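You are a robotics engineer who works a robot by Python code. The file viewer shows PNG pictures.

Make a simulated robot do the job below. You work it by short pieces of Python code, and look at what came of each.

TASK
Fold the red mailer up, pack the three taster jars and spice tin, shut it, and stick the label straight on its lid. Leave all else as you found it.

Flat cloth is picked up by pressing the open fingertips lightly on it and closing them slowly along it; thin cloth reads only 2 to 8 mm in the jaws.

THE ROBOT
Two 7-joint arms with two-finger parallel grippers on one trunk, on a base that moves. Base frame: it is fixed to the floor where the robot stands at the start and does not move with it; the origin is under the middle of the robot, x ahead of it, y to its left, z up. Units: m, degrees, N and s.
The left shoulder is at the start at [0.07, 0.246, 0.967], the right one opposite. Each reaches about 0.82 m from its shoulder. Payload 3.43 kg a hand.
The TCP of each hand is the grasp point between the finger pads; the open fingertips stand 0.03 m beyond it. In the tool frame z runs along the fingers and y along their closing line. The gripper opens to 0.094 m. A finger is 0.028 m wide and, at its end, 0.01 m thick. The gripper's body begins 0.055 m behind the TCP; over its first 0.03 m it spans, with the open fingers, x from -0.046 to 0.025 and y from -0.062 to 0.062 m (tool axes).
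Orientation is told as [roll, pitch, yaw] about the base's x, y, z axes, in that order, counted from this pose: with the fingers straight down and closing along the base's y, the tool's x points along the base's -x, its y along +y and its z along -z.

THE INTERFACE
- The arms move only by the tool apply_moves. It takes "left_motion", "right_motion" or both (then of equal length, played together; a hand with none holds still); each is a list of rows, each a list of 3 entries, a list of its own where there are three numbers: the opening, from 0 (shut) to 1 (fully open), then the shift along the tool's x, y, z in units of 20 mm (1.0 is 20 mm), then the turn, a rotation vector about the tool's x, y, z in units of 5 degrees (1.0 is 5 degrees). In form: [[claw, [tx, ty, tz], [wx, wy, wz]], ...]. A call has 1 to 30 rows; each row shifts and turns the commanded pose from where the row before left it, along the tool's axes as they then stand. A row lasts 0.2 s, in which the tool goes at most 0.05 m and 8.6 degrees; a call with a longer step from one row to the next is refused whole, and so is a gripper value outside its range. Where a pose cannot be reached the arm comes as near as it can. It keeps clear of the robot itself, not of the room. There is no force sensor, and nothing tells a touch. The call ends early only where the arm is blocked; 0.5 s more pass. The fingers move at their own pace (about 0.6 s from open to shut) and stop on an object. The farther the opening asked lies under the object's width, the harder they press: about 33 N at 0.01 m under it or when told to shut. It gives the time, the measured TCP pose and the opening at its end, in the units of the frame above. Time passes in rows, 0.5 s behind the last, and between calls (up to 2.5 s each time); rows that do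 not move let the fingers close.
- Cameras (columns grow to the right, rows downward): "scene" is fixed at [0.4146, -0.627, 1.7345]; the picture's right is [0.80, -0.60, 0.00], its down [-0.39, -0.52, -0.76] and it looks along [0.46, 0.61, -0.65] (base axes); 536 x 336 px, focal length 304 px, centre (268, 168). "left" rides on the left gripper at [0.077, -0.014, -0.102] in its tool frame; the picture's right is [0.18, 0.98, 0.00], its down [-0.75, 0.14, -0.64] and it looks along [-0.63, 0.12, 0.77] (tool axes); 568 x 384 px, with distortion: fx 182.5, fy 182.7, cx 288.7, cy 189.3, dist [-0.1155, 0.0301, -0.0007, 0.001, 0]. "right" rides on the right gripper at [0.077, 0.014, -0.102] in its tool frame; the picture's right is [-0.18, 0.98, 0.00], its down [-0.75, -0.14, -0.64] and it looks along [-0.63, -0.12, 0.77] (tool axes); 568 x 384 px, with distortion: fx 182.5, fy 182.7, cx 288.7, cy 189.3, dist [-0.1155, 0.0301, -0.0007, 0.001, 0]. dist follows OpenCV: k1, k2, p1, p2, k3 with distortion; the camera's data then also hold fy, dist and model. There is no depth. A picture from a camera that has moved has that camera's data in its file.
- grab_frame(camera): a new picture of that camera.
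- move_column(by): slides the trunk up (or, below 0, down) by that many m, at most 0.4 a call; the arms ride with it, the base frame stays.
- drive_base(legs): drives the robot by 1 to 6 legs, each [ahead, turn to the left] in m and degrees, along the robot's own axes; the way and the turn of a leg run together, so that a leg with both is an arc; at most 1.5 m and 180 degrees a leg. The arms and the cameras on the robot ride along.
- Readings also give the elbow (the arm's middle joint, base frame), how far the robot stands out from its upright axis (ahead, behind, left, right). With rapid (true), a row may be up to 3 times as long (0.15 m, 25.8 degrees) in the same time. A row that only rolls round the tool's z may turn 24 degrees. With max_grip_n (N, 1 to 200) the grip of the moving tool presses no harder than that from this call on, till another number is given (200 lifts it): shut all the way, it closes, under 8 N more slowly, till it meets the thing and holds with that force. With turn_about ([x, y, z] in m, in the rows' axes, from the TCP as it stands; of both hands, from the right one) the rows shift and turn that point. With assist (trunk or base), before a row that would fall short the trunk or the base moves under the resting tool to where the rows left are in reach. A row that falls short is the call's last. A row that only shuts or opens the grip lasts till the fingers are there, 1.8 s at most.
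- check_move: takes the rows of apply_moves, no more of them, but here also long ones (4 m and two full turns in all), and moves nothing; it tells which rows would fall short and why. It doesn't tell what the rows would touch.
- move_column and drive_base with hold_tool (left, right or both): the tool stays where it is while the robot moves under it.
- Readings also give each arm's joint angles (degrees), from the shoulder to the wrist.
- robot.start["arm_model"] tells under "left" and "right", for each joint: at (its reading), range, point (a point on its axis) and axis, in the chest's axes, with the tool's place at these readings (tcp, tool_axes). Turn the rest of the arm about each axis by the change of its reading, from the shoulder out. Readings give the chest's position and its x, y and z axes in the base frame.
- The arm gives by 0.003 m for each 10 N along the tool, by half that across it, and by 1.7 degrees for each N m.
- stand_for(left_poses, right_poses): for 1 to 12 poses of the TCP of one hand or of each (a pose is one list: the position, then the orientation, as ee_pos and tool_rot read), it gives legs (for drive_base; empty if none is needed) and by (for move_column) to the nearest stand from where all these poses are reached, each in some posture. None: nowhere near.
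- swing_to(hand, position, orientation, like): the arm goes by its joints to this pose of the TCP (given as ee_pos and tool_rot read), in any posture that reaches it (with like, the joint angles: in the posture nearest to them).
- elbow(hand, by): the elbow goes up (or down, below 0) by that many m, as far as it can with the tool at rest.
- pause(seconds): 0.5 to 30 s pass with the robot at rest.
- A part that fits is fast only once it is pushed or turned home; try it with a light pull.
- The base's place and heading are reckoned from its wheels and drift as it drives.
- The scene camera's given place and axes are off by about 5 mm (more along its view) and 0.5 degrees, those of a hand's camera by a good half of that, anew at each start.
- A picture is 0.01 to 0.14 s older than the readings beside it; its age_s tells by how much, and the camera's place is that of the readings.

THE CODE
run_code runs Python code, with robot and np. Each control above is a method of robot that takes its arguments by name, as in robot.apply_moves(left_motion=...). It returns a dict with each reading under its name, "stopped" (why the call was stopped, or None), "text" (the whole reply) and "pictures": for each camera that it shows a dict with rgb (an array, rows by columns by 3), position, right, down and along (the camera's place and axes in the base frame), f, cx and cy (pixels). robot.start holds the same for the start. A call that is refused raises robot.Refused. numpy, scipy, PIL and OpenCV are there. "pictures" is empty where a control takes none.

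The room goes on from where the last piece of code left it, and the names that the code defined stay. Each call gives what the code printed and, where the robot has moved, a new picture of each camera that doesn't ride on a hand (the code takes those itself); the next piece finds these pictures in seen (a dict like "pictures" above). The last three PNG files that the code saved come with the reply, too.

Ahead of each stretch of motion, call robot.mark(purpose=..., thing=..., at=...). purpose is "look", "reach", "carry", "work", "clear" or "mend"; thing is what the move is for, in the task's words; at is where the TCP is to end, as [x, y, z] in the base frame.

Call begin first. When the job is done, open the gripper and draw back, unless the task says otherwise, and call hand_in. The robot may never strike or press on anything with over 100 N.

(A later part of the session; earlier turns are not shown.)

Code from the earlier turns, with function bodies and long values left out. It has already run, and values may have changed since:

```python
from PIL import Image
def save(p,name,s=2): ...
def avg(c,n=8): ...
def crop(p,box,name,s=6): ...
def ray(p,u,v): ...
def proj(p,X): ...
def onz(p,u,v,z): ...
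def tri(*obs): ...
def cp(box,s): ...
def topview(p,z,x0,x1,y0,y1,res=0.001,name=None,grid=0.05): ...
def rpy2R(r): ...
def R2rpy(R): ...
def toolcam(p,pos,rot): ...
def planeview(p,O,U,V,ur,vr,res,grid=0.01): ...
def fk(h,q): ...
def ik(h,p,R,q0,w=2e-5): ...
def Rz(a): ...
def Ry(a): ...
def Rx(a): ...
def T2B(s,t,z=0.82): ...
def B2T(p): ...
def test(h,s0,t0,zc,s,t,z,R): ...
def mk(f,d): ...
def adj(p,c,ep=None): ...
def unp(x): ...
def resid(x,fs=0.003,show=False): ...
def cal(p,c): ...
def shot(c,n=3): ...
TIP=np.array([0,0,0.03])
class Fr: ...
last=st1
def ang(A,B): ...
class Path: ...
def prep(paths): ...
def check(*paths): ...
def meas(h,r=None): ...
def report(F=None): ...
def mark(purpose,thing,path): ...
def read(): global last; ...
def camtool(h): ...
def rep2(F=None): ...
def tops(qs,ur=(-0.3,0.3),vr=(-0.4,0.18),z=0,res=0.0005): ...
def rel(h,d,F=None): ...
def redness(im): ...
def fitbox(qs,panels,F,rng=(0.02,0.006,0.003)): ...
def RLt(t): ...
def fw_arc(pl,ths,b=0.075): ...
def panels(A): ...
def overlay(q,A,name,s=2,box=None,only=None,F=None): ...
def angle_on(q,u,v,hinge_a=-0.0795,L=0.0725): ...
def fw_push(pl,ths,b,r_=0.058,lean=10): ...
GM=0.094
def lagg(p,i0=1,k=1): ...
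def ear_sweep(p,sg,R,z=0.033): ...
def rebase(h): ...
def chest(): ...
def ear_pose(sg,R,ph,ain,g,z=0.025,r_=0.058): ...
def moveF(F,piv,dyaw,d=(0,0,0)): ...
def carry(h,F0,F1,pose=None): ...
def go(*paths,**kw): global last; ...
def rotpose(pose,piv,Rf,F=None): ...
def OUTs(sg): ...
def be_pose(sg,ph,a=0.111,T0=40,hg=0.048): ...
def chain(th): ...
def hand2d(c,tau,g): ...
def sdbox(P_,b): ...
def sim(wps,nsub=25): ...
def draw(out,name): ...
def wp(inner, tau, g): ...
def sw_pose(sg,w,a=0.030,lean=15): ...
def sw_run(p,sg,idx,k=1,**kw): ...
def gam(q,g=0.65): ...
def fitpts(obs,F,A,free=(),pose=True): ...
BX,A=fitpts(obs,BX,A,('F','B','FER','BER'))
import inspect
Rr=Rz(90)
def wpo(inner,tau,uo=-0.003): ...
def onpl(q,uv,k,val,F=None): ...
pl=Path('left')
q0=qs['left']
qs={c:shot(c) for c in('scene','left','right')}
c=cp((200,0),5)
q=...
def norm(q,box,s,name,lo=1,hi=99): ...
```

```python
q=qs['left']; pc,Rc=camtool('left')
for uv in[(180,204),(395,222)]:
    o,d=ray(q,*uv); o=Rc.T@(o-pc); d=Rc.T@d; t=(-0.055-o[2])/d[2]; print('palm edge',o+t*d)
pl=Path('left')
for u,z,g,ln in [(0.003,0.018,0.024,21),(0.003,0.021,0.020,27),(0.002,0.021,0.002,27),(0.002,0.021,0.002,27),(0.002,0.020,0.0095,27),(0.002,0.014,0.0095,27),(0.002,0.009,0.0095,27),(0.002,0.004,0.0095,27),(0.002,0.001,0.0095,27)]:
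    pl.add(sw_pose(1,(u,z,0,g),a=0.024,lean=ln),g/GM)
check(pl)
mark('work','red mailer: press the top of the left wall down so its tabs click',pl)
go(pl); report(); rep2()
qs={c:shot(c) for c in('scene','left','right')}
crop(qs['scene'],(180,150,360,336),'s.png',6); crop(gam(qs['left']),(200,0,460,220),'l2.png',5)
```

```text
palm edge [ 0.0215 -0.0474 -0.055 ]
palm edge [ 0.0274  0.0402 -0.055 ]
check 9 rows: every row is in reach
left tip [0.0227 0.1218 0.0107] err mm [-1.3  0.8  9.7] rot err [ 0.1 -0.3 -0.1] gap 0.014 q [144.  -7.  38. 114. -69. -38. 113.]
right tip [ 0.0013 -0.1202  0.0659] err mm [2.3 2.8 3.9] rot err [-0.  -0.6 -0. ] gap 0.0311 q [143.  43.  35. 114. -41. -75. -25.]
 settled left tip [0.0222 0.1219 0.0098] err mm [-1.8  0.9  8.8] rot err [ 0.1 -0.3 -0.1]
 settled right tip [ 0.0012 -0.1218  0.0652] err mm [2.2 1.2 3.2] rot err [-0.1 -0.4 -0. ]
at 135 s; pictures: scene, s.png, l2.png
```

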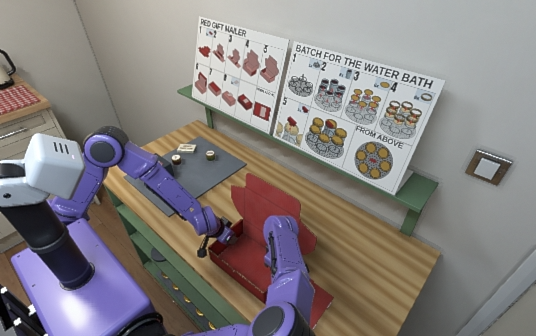

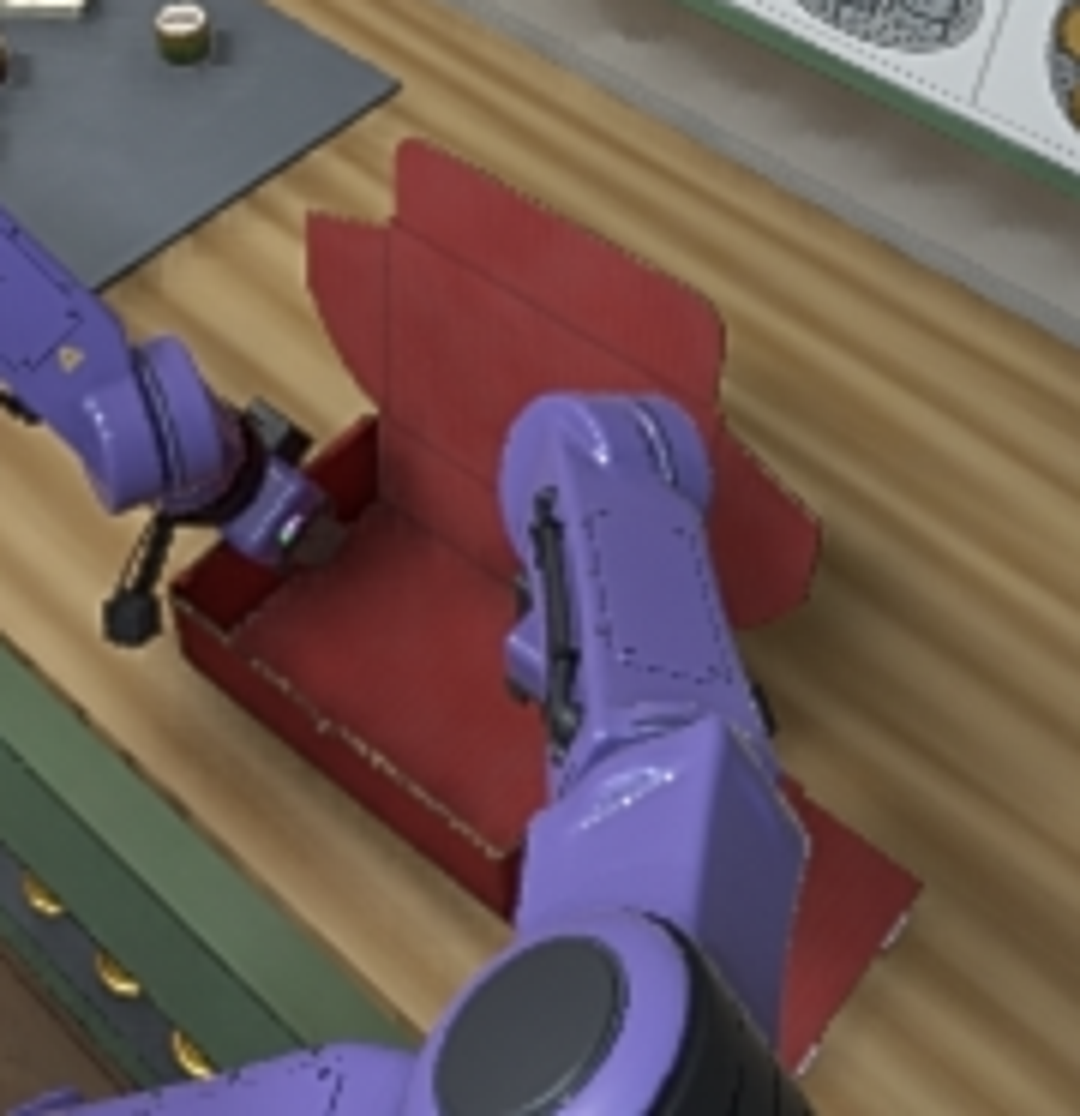

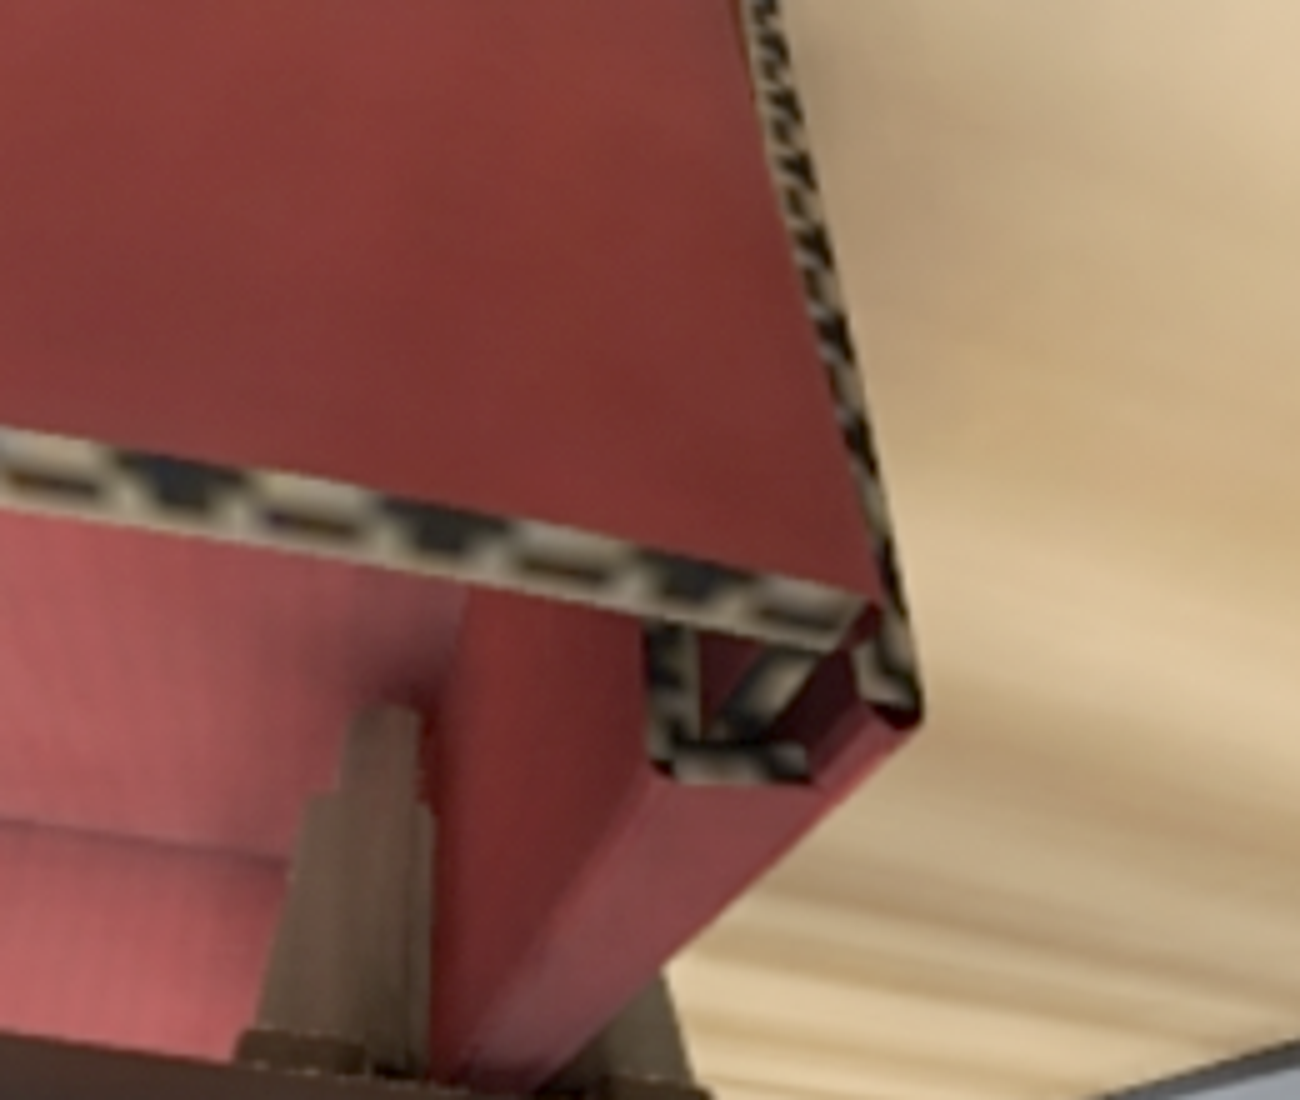

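```python
pl=Path('left')
for u,z,g,ln in [(0.002,0.010,0.026,27),(0.002,0.018,0.026,22),(0.002,0.024,0.026,15)]:
    pl.add(sw_pose(1,(u,z,0,g),a=0.024 if ln>20 else 0.02,lean=ln),g/GM)
mark('work','red mailer: check that the left wall holds',pl)
go(pl); report(); rep2()
qs={c:shot(c) for c in('scene','left','right')}
crop(qs['scene'],(180,150,360,336),'s.png',6); crop(gam(qs['left']),(200,0,460,220),'l2.png',5)
```

```text
left tip [0.0199 0.1205 0.026 ] err mm [-0.1 -0.5  2. ] rot err [-0.  -0.2 -0.1] gap 0.0256 q [137.   3.  43. 108. -48. -51.  94.]
right tip [ 0.0013 -0.1206  0.0658] err mm [2.3 2.4 3.8] rot err [-0.  -0.1 -0.2] gap 0.031 q [143.  43.  35. 114. -41. -76. -25.]
 settled left tip [0.0188 0.121  0.0252] err mm [-1.2  0.   1.2] rot err [ 0.  -0.2 -0.2]
 settled right tip [ 0.0005 -0.1231  0.0653] err mm [ 1.5 -0.1  3.3] rot err [-0.  -0.3 -0.1]
at 136 s; pictures: scene, s.png, l2.png
```

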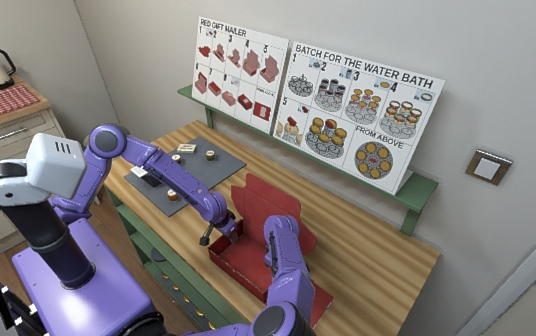

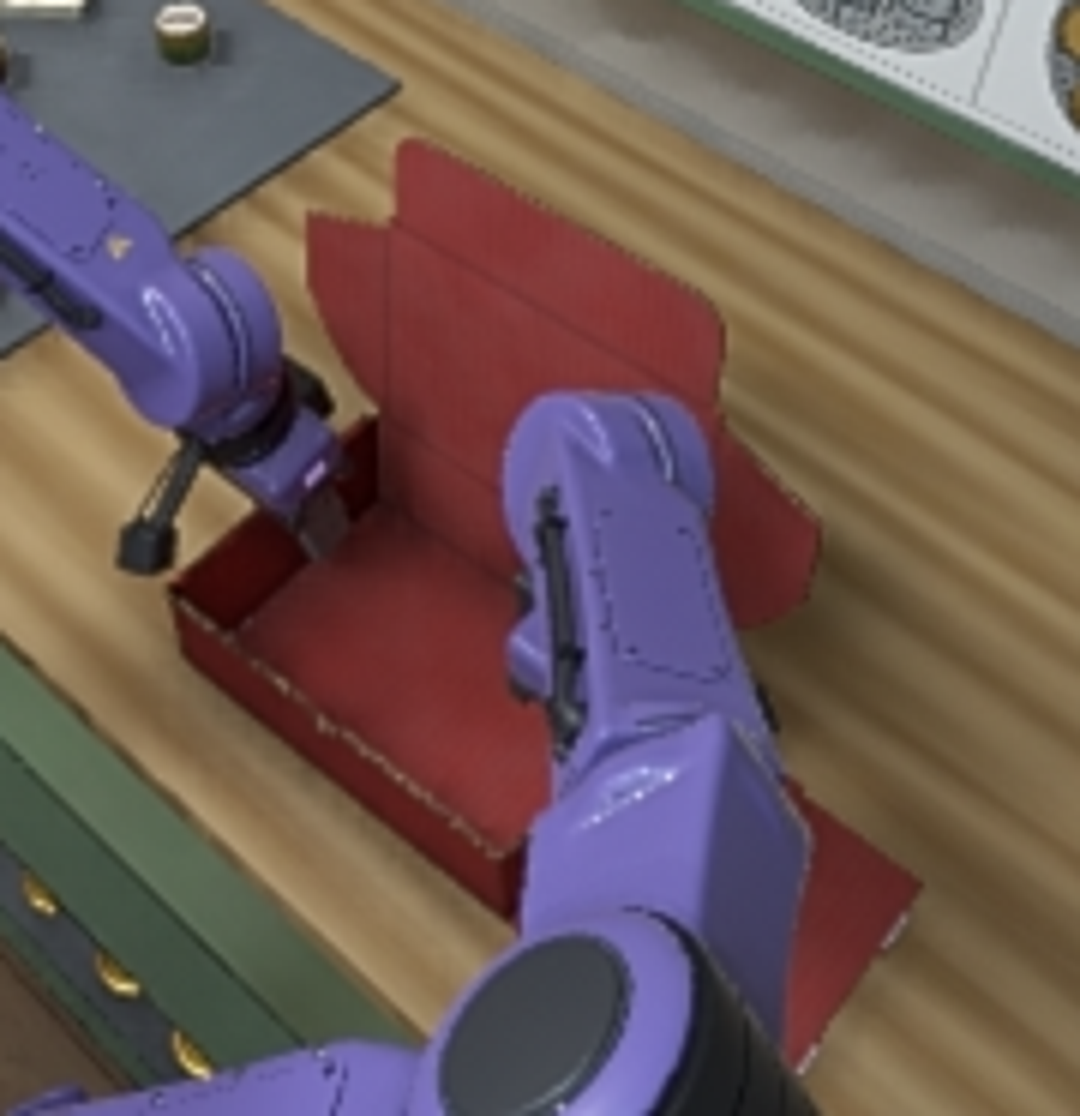

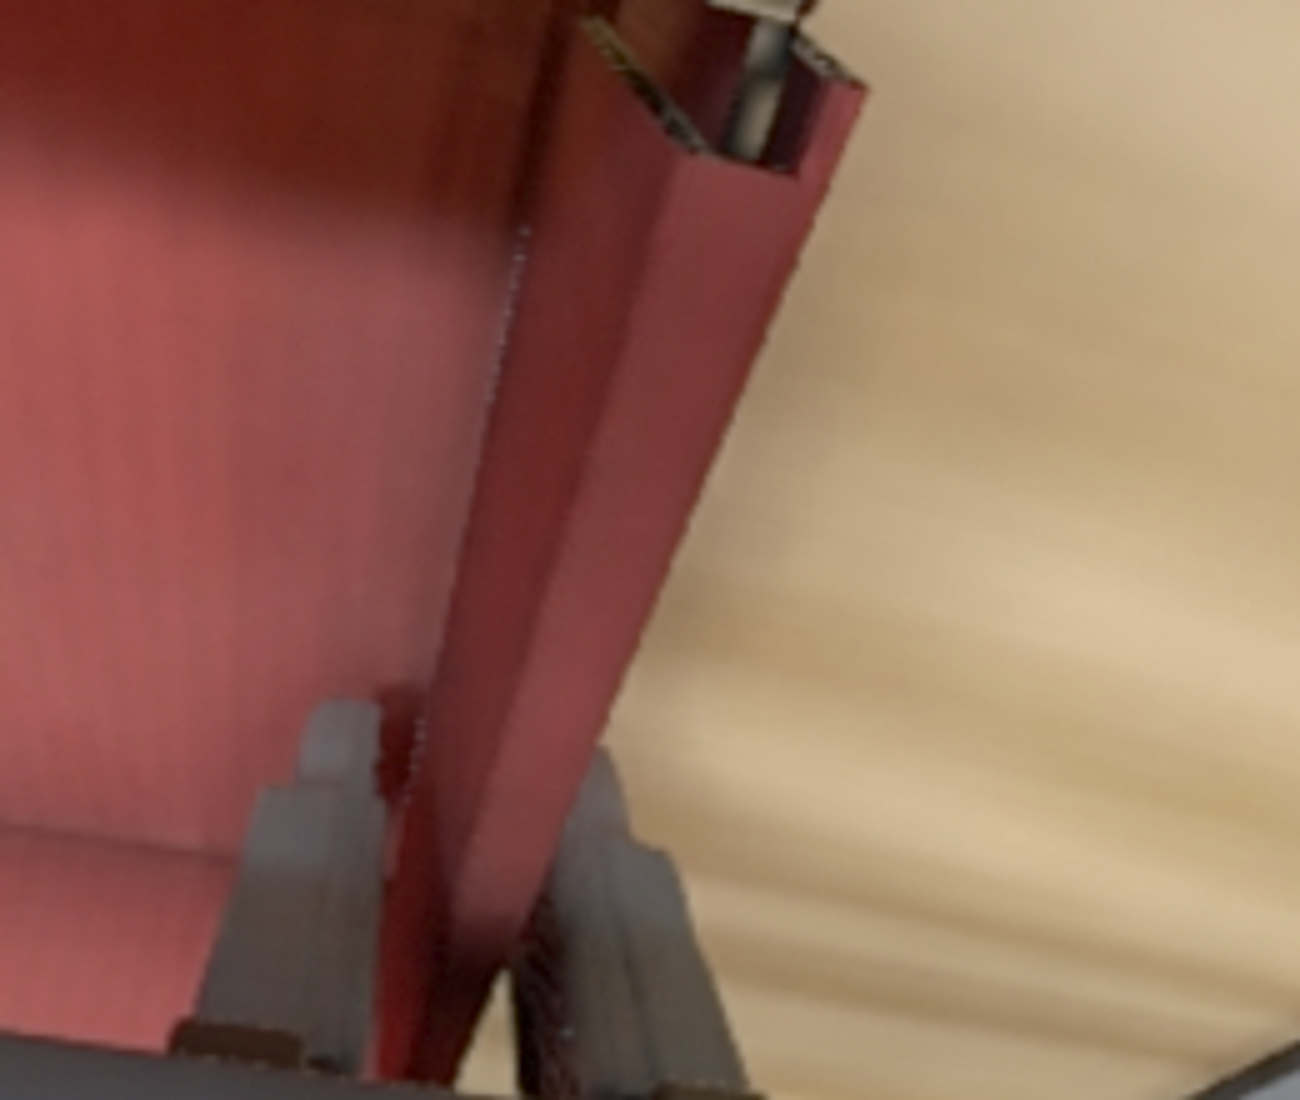

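```python
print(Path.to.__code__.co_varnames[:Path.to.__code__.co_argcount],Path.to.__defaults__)
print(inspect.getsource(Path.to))
rebase('left')
pl=Path('left'); pr=Path('right')
hold=sw_pose(1,(0.0018,0.024,0,0),a=0.02,lean=15)
pl.add(hold,0.0); pl.wait(4)
piv=(0,0.124,-0.0025)
pl.to(rotpose(hold,piv,Rx(-6)),0.0,n=5)
pr.to(sw_pose(-1,wp((-0.178,0.017),42,0)),0.0,via=[BX.pose((0,-0.128,0.092),Rr),BX.pose((0.012,-0.22,0.10),Rx(18)@Ry(-6)@Rz(48)),BX.pose((0.028,-0.300,0.06),Rx(38)@Ry(-14)@Rz(8))])
print(len(pr))
pr.to(sw_pose(-1,wp((-0.137,0.0135),42,0)),0.0,n=3)
for i,(p,R,g) in enumerate(pr.pts): print(i,BX.inv(p+R@TIP).round(3),round(g,2))
check(pl,pr)
```

```text
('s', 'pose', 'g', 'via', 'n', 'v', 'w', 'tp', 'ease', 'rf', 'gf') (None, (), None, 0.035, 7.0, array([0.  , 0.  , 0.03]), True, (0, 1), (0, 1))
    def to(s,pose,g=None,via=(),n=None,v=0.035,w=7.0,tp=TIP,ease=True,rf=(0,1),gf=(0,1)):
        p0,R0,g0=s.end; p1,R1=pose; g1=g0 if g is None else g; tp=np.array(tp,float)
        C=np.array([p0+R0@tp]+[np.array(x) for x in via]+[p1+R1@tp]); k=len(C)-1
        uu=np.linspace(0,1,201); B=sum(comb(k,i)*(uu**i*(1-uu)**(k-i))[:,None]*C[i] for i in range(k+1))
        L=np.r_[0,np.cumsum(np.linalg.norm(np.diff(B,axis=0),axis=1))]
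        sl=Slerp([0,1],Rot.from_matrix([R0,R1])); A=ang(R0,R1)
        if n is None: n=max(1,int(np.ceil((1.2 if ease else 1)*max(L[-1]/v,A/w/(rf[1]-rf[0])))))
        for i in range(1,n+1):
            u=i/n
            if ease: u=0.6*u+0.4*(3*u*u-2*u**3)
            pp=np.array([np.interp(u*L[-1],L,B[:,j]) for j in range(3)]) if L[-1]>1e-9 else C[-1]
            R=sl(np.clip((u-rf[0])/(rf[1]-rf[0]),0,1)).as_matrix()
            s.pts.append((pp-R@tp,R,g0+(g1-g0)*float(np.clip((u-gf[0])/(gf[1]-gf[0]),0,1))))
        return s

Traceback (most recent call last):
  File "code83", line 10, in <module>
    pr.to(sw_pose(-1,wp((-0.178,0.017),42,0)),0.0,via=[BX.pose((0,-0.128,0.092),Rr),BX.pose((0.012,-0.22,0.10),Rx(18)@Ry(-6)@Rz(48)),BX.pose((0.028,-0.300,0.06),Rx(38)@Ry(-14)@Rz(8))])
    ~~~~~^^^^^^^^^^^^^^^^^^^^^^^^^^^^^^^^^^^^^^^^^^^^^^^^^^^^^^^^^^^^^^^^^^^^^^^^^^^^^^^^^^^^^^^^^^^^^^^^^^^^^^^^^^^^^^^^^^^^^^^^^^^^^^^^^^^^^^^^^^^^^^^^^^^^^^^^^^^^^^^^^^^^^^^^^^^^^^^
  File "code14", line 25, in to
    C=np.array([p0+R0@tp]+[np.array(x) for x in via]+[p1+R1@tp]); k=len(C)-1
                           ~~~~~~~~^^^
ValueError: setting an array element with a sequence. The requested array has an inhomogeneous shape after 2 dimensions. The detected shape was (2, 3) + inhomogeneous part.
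at 136 s; pictures: none, as the robot has not moved
```

```python
pr=Path('right')
pr.to(sw_pose(-1,wp((-0.178,0.017),42,0)),0.0,via=[BX.P(0,-0.123,0.14),BX.P(0.012,-0.25,0.12),BX.P(0.028,-0.32,0.09)],rf=(0.08,0.97),gf=(0.2,0.6))
print(len(pr))
pr.to(sw_pose(-1,wp((-0.137,0.0135),42,0)),0.0,n=3)
for i,(p,R,g) in enumerate(pr.pts): print(i,BX.inv(p+R@TIP).round(3),round(g,2))
pl=Path('left'); pl.add(hold,0.0); pl.wait(6); pl.to(rotpose(hold,piv,Rx(-6)),0.0,n=6)
check(pl,pr)
```

```text
20
0 [-0.001 -0.123  0.062] 0.34
1 [-0.001 -0.124  0.071] 0.34
2 [-0.    -0.126  0.081] 0.34
3 [ 0.    -0.132  0.091] 0.34
4 [ 0.001 -0.141  0.099] 0.34
5 [ 0.003 -0.153  0.106] 0.33
6 [ 0.004 -0.167  0.11 ] 0.28
7 [ 0.006 -0.181  0.112] 0.24
8 [ 0.008 -0.197  0.112] 0.19
9 [ 0.011 -0.212  0.111] 0.14
10 [ 0.013 -0.228  0.108] 0.09
11 [ 0.015 -0.243  0.104] 0.03
12 [ 0.018 -0.258  0.098] 0.0
13 [ 0.02  -0.271  0.091] 0.0
14 [ 0.022 -0.283  0.082] 0.0
15 [ 0.025 -0.293  0.071] 0.0
16 [ 0.027 -0.299  0.059] 0.0
17 [ 0.028 -0.303  0.047] 0.0
18 [ 0.029 -0.304  0.036] 0.0
19 [ 0.03  -0.303  0.026] 0.0
20 [ 0.03  -0.301  0.017] 0.0
21 [ 0.03  -0.289  0.016] 0.0
22 [ 0.03  -0.272  0.015] 0.0
23 [ 0.03  -0.26   0.013] 0.0
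check 23 rows: every row is in reach
at 136 s; pictures: scene
```

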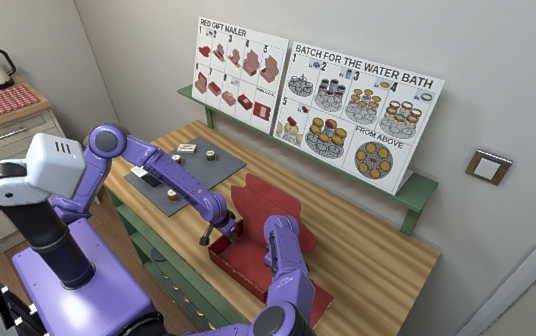

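```python
mark('reach','red mailer: get under the right side wall',pr)
go(pl,pr); report(); rep2()
qs={c:shot(c) for c in('scene','left','right')}
crop(qs['scene'],(180,150,400,336),'s.png',5); save(gam(qs['right']),'r.png',2); save(gam(qs['left']),'l.png',2)
```

```text
left tip [0.0199 0.1263 0.0248] err mm [-0.1  2.4  0.6] rot err [ 0.7 -0.3 -0. ] gap 0.0129 q [137.   8.  42. 111. -53. -46.  93.]
right tip [ 0.0305 -0.262   0.0123] err mm [ 0.5 -2.  -1.2] rot err [-0.1 -0.1 -0.5] gap 0.0002 q [146.  74.  12.  94. -11. -63.   3.]
 settled left tip [0.0202 0.1258 0.0249] err mm [0.2 1.8 0.7] rot err [ 0.8 -0.4 -0. ]
 settled right tip [ 0.0301 -0.2609  0.0126] err mm [ 0.1 -0.9 -0.9] rot err [-0.   0.  -0.4]
at 141 s; pictures: scene, s.png, r.png, l.png
```

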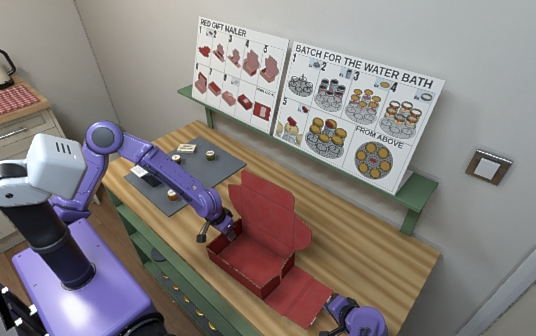

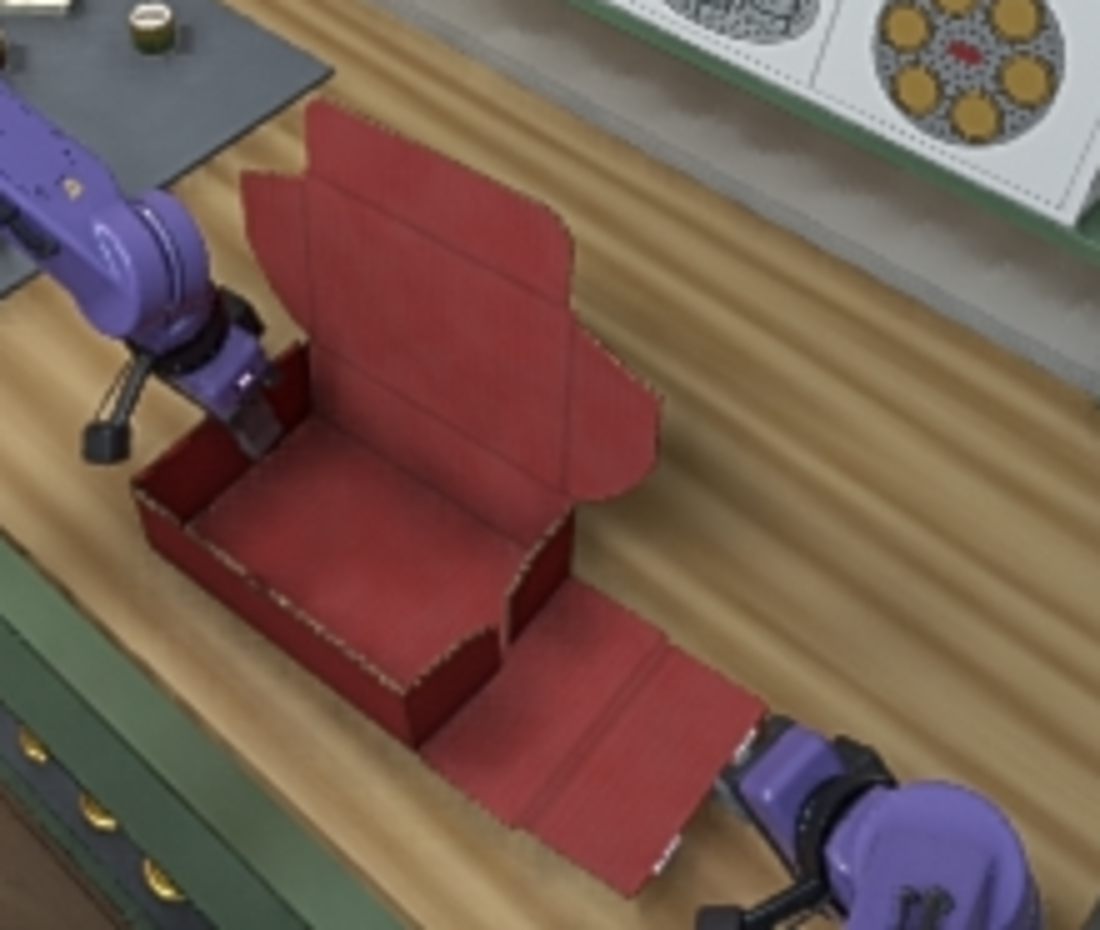

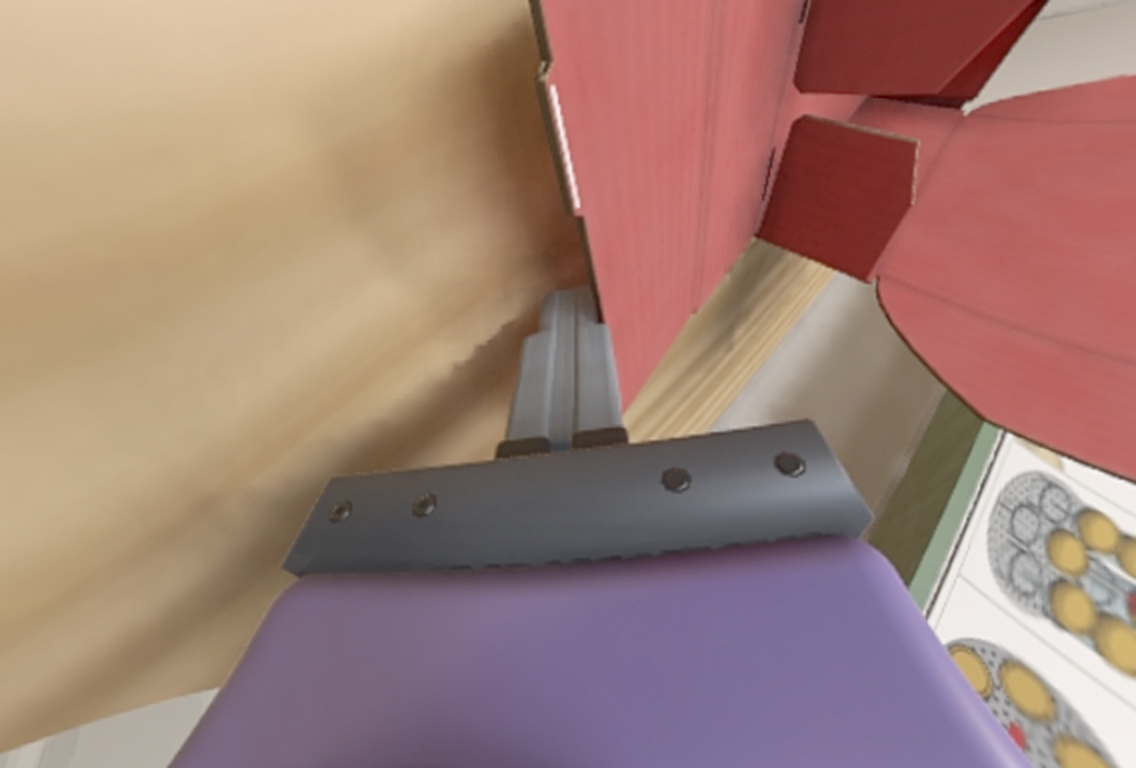

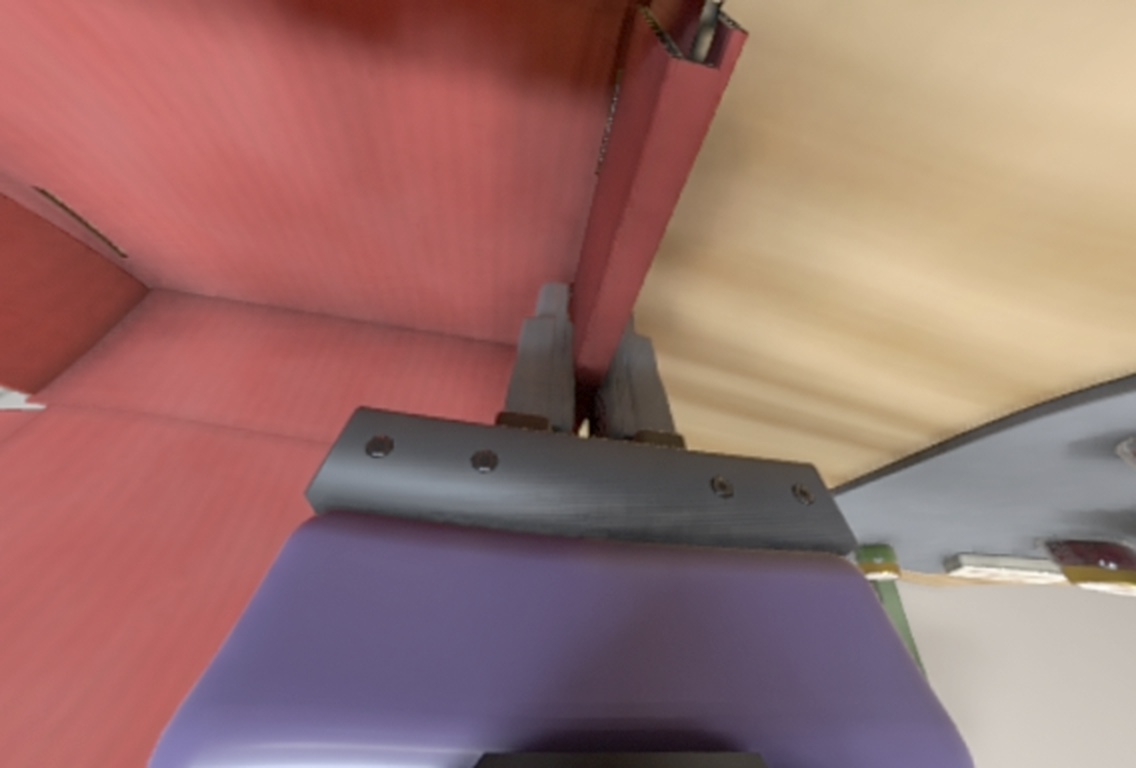

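```python
pl=Path('left'); pr=Path('right')
pl.wait(1); pl.to(rotpose((hold[0]+np.array([0,0,-0.001]),hold[1]),piv,Rx(0.7)),0.0,n=4)
sw_run(pr,-1,[1,2,3,4,5,6],k=1)
mark('work','red mailer: raise the right side wall',pr)
go(pl,pr); report(); rep2()
qs={c:shot(c) for c in('scene','left','right')}
A1=dict(F=84,B=84,FEL=90,BEL=90,FER=85,BER=89,OL=90,SL=88,IL=92,OR=75,SR=20,IR=18)
overlay(qs['scene'],A1,'s.png',5,(180,150,400,336)); overlay(gam(qs['right']),A1,'r.png',2); overlay(gam(qs['left']),A1,'l.png',2)
```

```text
left tip [0.02   0.1222 0.0237] err mm [-0.   1.3  0.7] rot err [-0.1 -0.3 -0.1] gap 0.0129 q [137.   3.  43. 108. -49. -52.  94.]
right tip [ 0.0307 -0.1628  0.0925] err mm [ 0.7  0.4 -2.1] rot err [ 0.1  0.1 -0.3] gap 0.0218 q [157.  67.  12. 109. -14. -56.  18.]
 settled left tip [0.0196 0.1219 0.0245] err mm [-0.4  1.   1.6] rot err [-0.1 -0.3 -0.1]
 settled right tip [ 0.0296 -0.1635  0.0926] err mm [-0.4 -0.3 -2.1] rot err [-0.   0.1 -0.3]
at 144 s; pictures: scene, s.png, r.png, l.png
```

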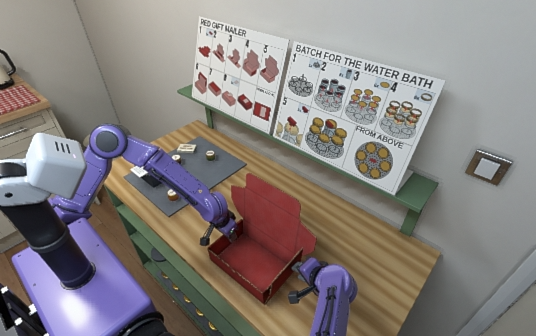

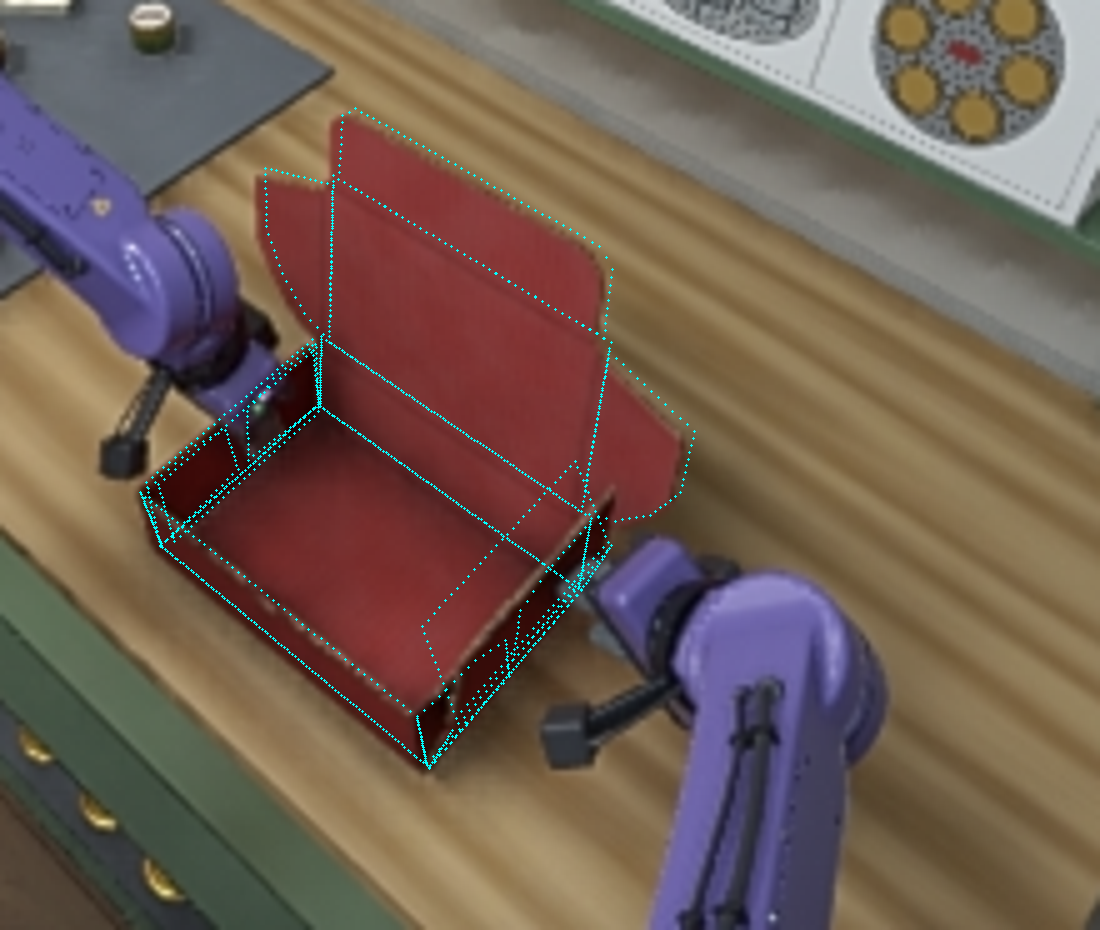

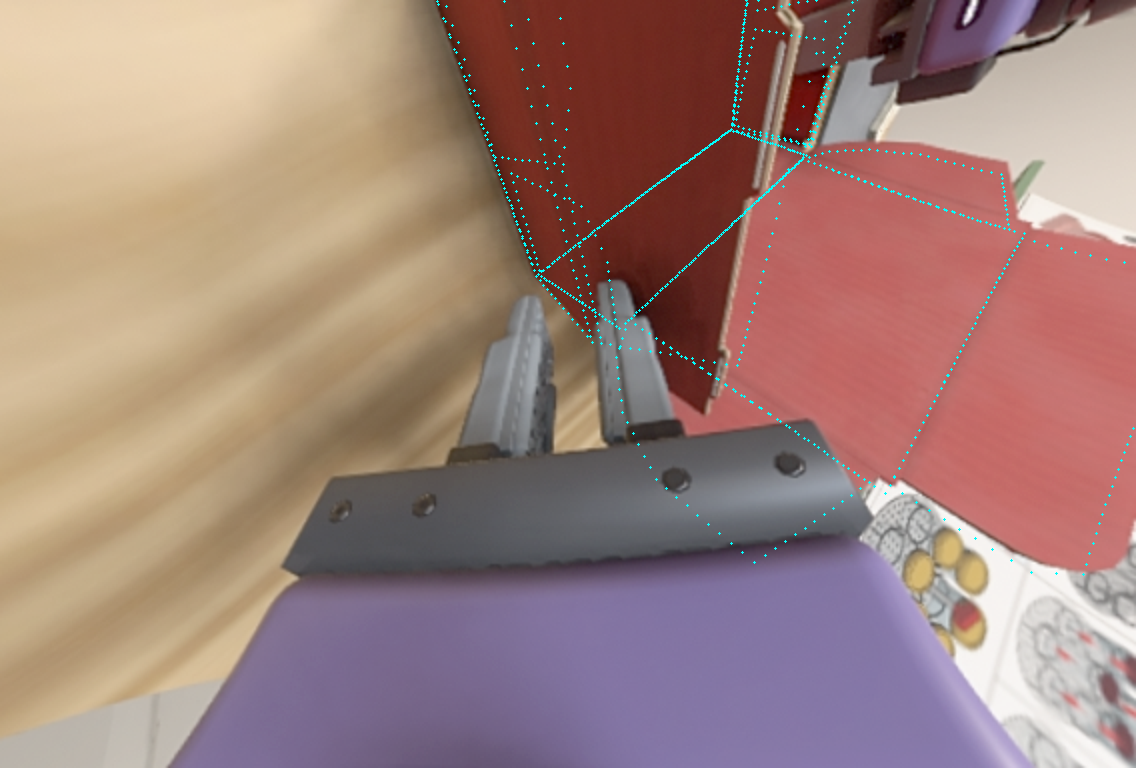

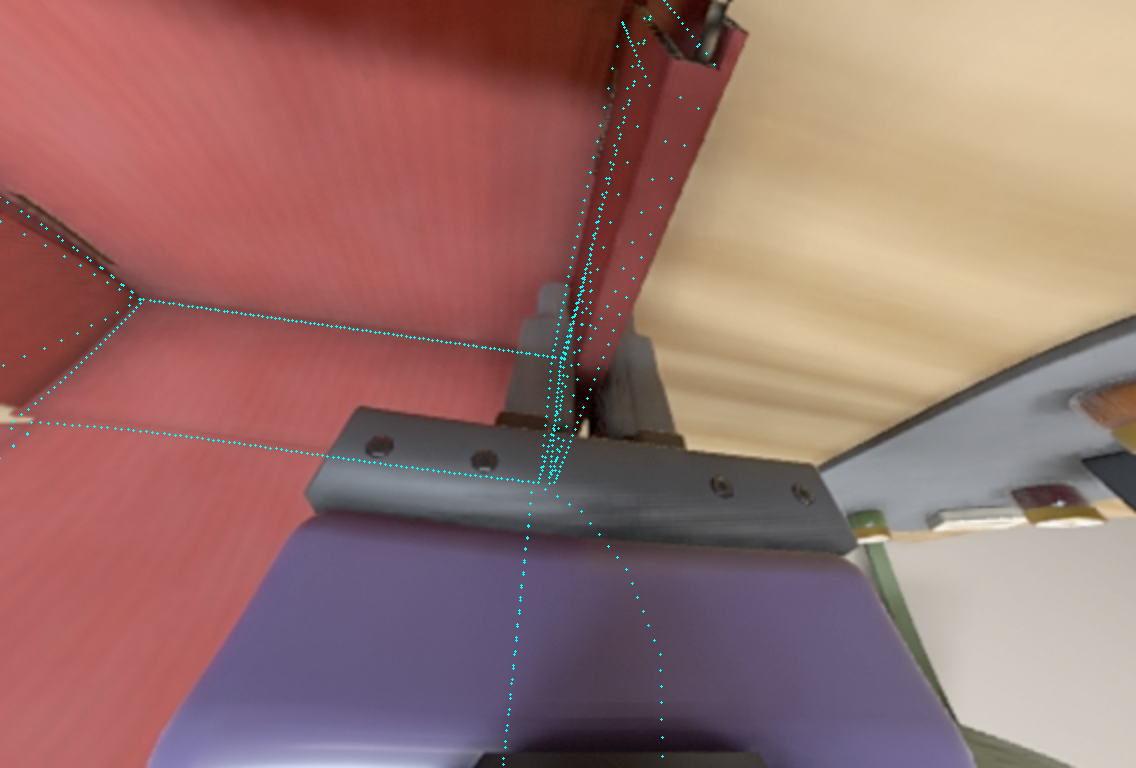

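```python
BX=Fr(BX.P(0,0.001,0),BX.yaw)
rebase('right')
pr=Path('right')
W=[wp((-0.012,0.102),42,0.038),wp((0.005,0.100),42,0.046),wp((0.018,0.096),39,0.050),wp((0.027,0.088),35,0.050),wp((0.032,0.080),31,0.049),wpo((0.0335,0.072),28,-0.006),wpo((0.0325,0.064),24,-0.004)]
for w in W: pr.add(sw_pose(-1,w,a=0.028),w[3]/GM)
lagg(pr,1,1)
mark('work','red mailer: roll the right inner wall down over the ears',pr)
go(pr); report(); rep2()
qs={c:shot(c) for c in('scene','left','right')}
A1=dict(F=85,B=85,FEL=90,BEL=90,FER=90,BER=90,OL=90,SL=88,IL=92,OR=90,SR=58,IR=57)
overlay(qs['scene'],A1,'s.png',5,(180,150,400,336)); overlay(gam(qs['right']),A1,'r.png',2); overlay(gam(qs['left']),A1,'l.png',4,(0,0,200,240))
```

```text
left tip [0.0199 0.1212 0.0237] err mm [-0.1  1.3  0.7] rot err [-0.1 -0.3 -0.2] gap 0.0129 q [137.   3.  43. 108. -49. -52.  94.]
right tip [ 0.0312 -0.1088  0.0574] err mm [ 3.2 -0.1  1.5] rot err [ 0.2 -0.2  0.2] gap 0.0401 q [153.  44.  14. 117. -26. -37.  28.]
 settled left tip [0.0195 0.1209 0.0245] err mm [-0.5  1.   1.6] rot err [-0.2 -0.3 -0.2]
 settled right tip [ 0.0303 -0.1082  0.0582] err mm [2.3 0.5 2.3] rot err [ 0.3 -0.3  0.2]
at 146 s; pictures: scene, s.png, r.png, l.png
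```

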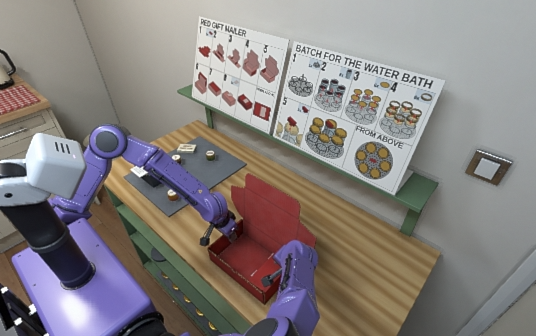

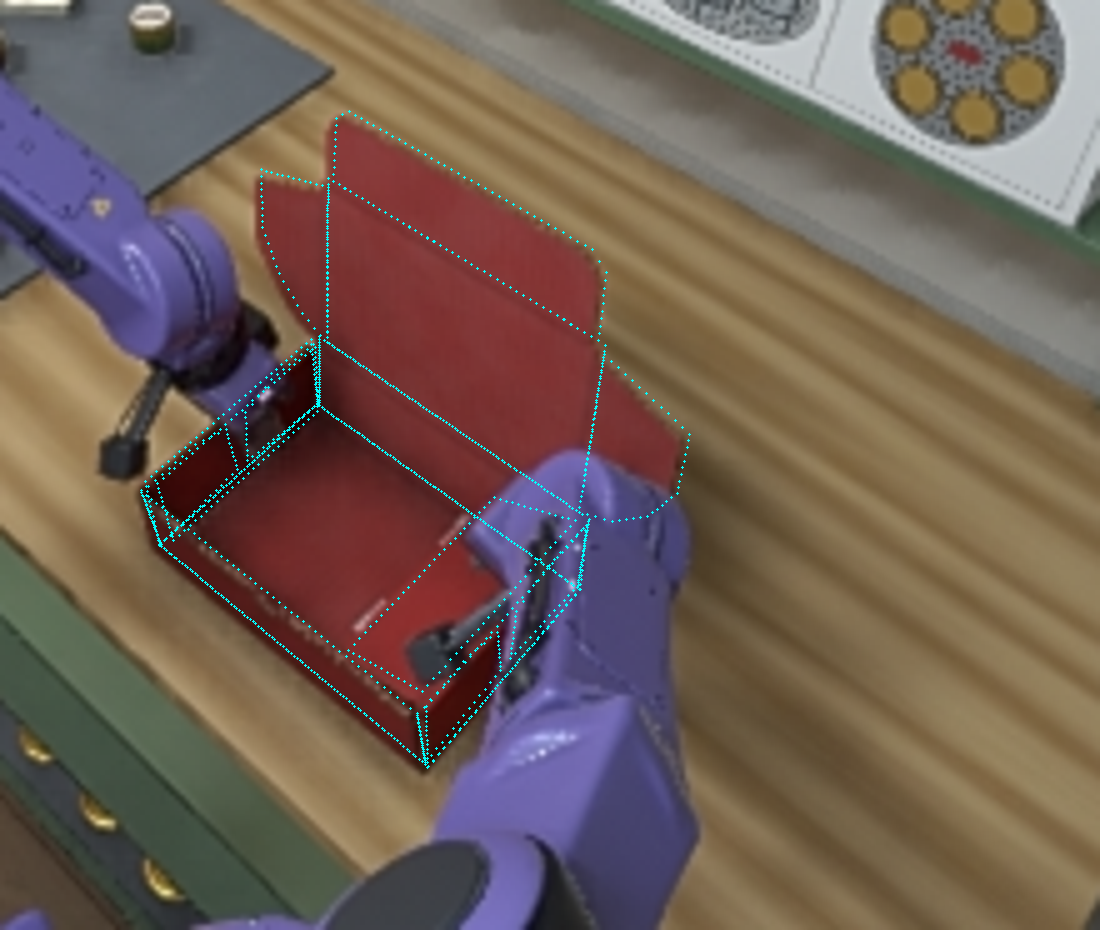

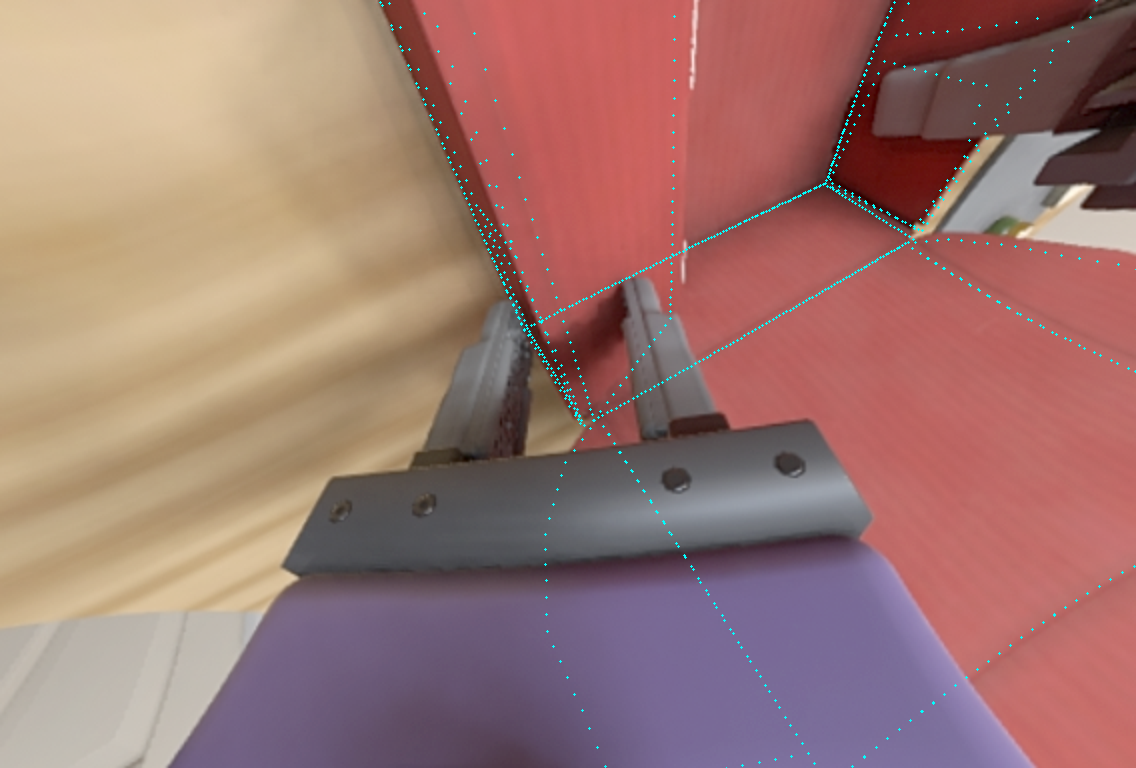

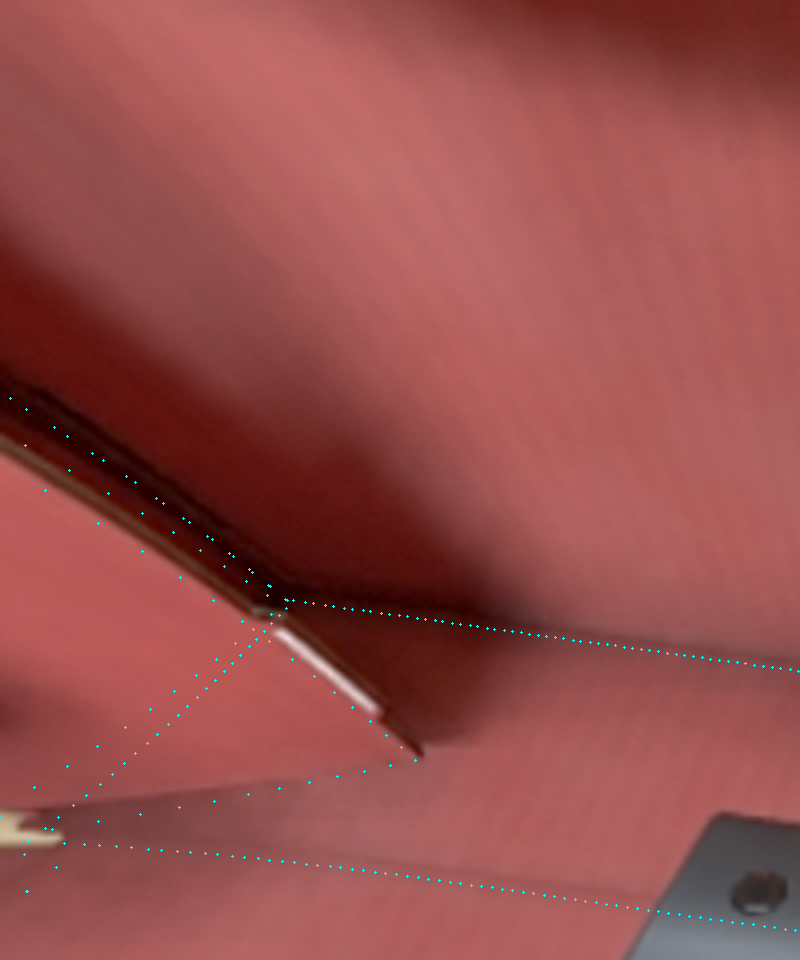

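```python
pr=Path('right')
for ui,z,tau,ln,a in [(0.031,0.055,19,16,0.028),(0.030,0.046,14,18,0.027),(0.029,0.037,9,21,0.026),(0.0285,0.027,4,24,0.025),(0.028,0.018,0,27,0.023)]:
    w=wpo((ui,z),tau,-0.0045); pr.add(sw_pose(-1,w,a=a,lean=ln),w[3]/GM)
for u,z,g in [(0.009,0.0175,0.026),(0.006,0.018,0.018),(0.003,0.019,0.010),(0.002,0.0195,0.002)]: pr.add(sw_pose(-1,(u,z,0,g),a=0.023,lean=27),g/GM)
lagg(pr,1,1); pr.wait(1)
check(pr)
mark('work','red mailer: press the right inner wall out against the ears',pr)
go(pr); report(); rep2()
qs={c:shot(c) for c in('scene','left','right')}
A1=dict(F=85,B=85,FEL=90,BEL=90,FER=90,BER=90,OL=90,SL=88,IL=92,OR=90,SR=88,IR=92)
crop(qs['scene'],(180,150,400,336),'s.png',5); crop(gam(qs['right']),(110,0,370,220),'r.png',4); overlay(gam(qs['left']),A1,'l.png',4,(0,0,200,240))
```

```text
check 11 rows: every row is in reach
left tip [0.0186 0.1189 0.0243] err mm [-1.4 -1.   1.4] rot err [-0.3 -0.1 -0.2] gap 0.0129 q [137.   3.  43. 107. -48. -52.  94.]
right tip [ 0.025  -0.1192  0.0211] err mm [2.  1.8 1.6] rot err [ 0.9 -0.1  0. ] gap 0.0145 q [157.  -0.   3. 129. -41.  -1.  41.]
 settled left tip [0.0185 0.12   0.0247] err mm [-1.5  0.1  1.8] rot err [-0.2 -0.1 -0.2]
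 settled right tip [ 0.0239 -0.1206  0.0201] err mm [0.9 0.4 0.6] rot err [0.9 0.1 0.1]
at 148 s; pictures: scene, s.png, r.png, l.png
```

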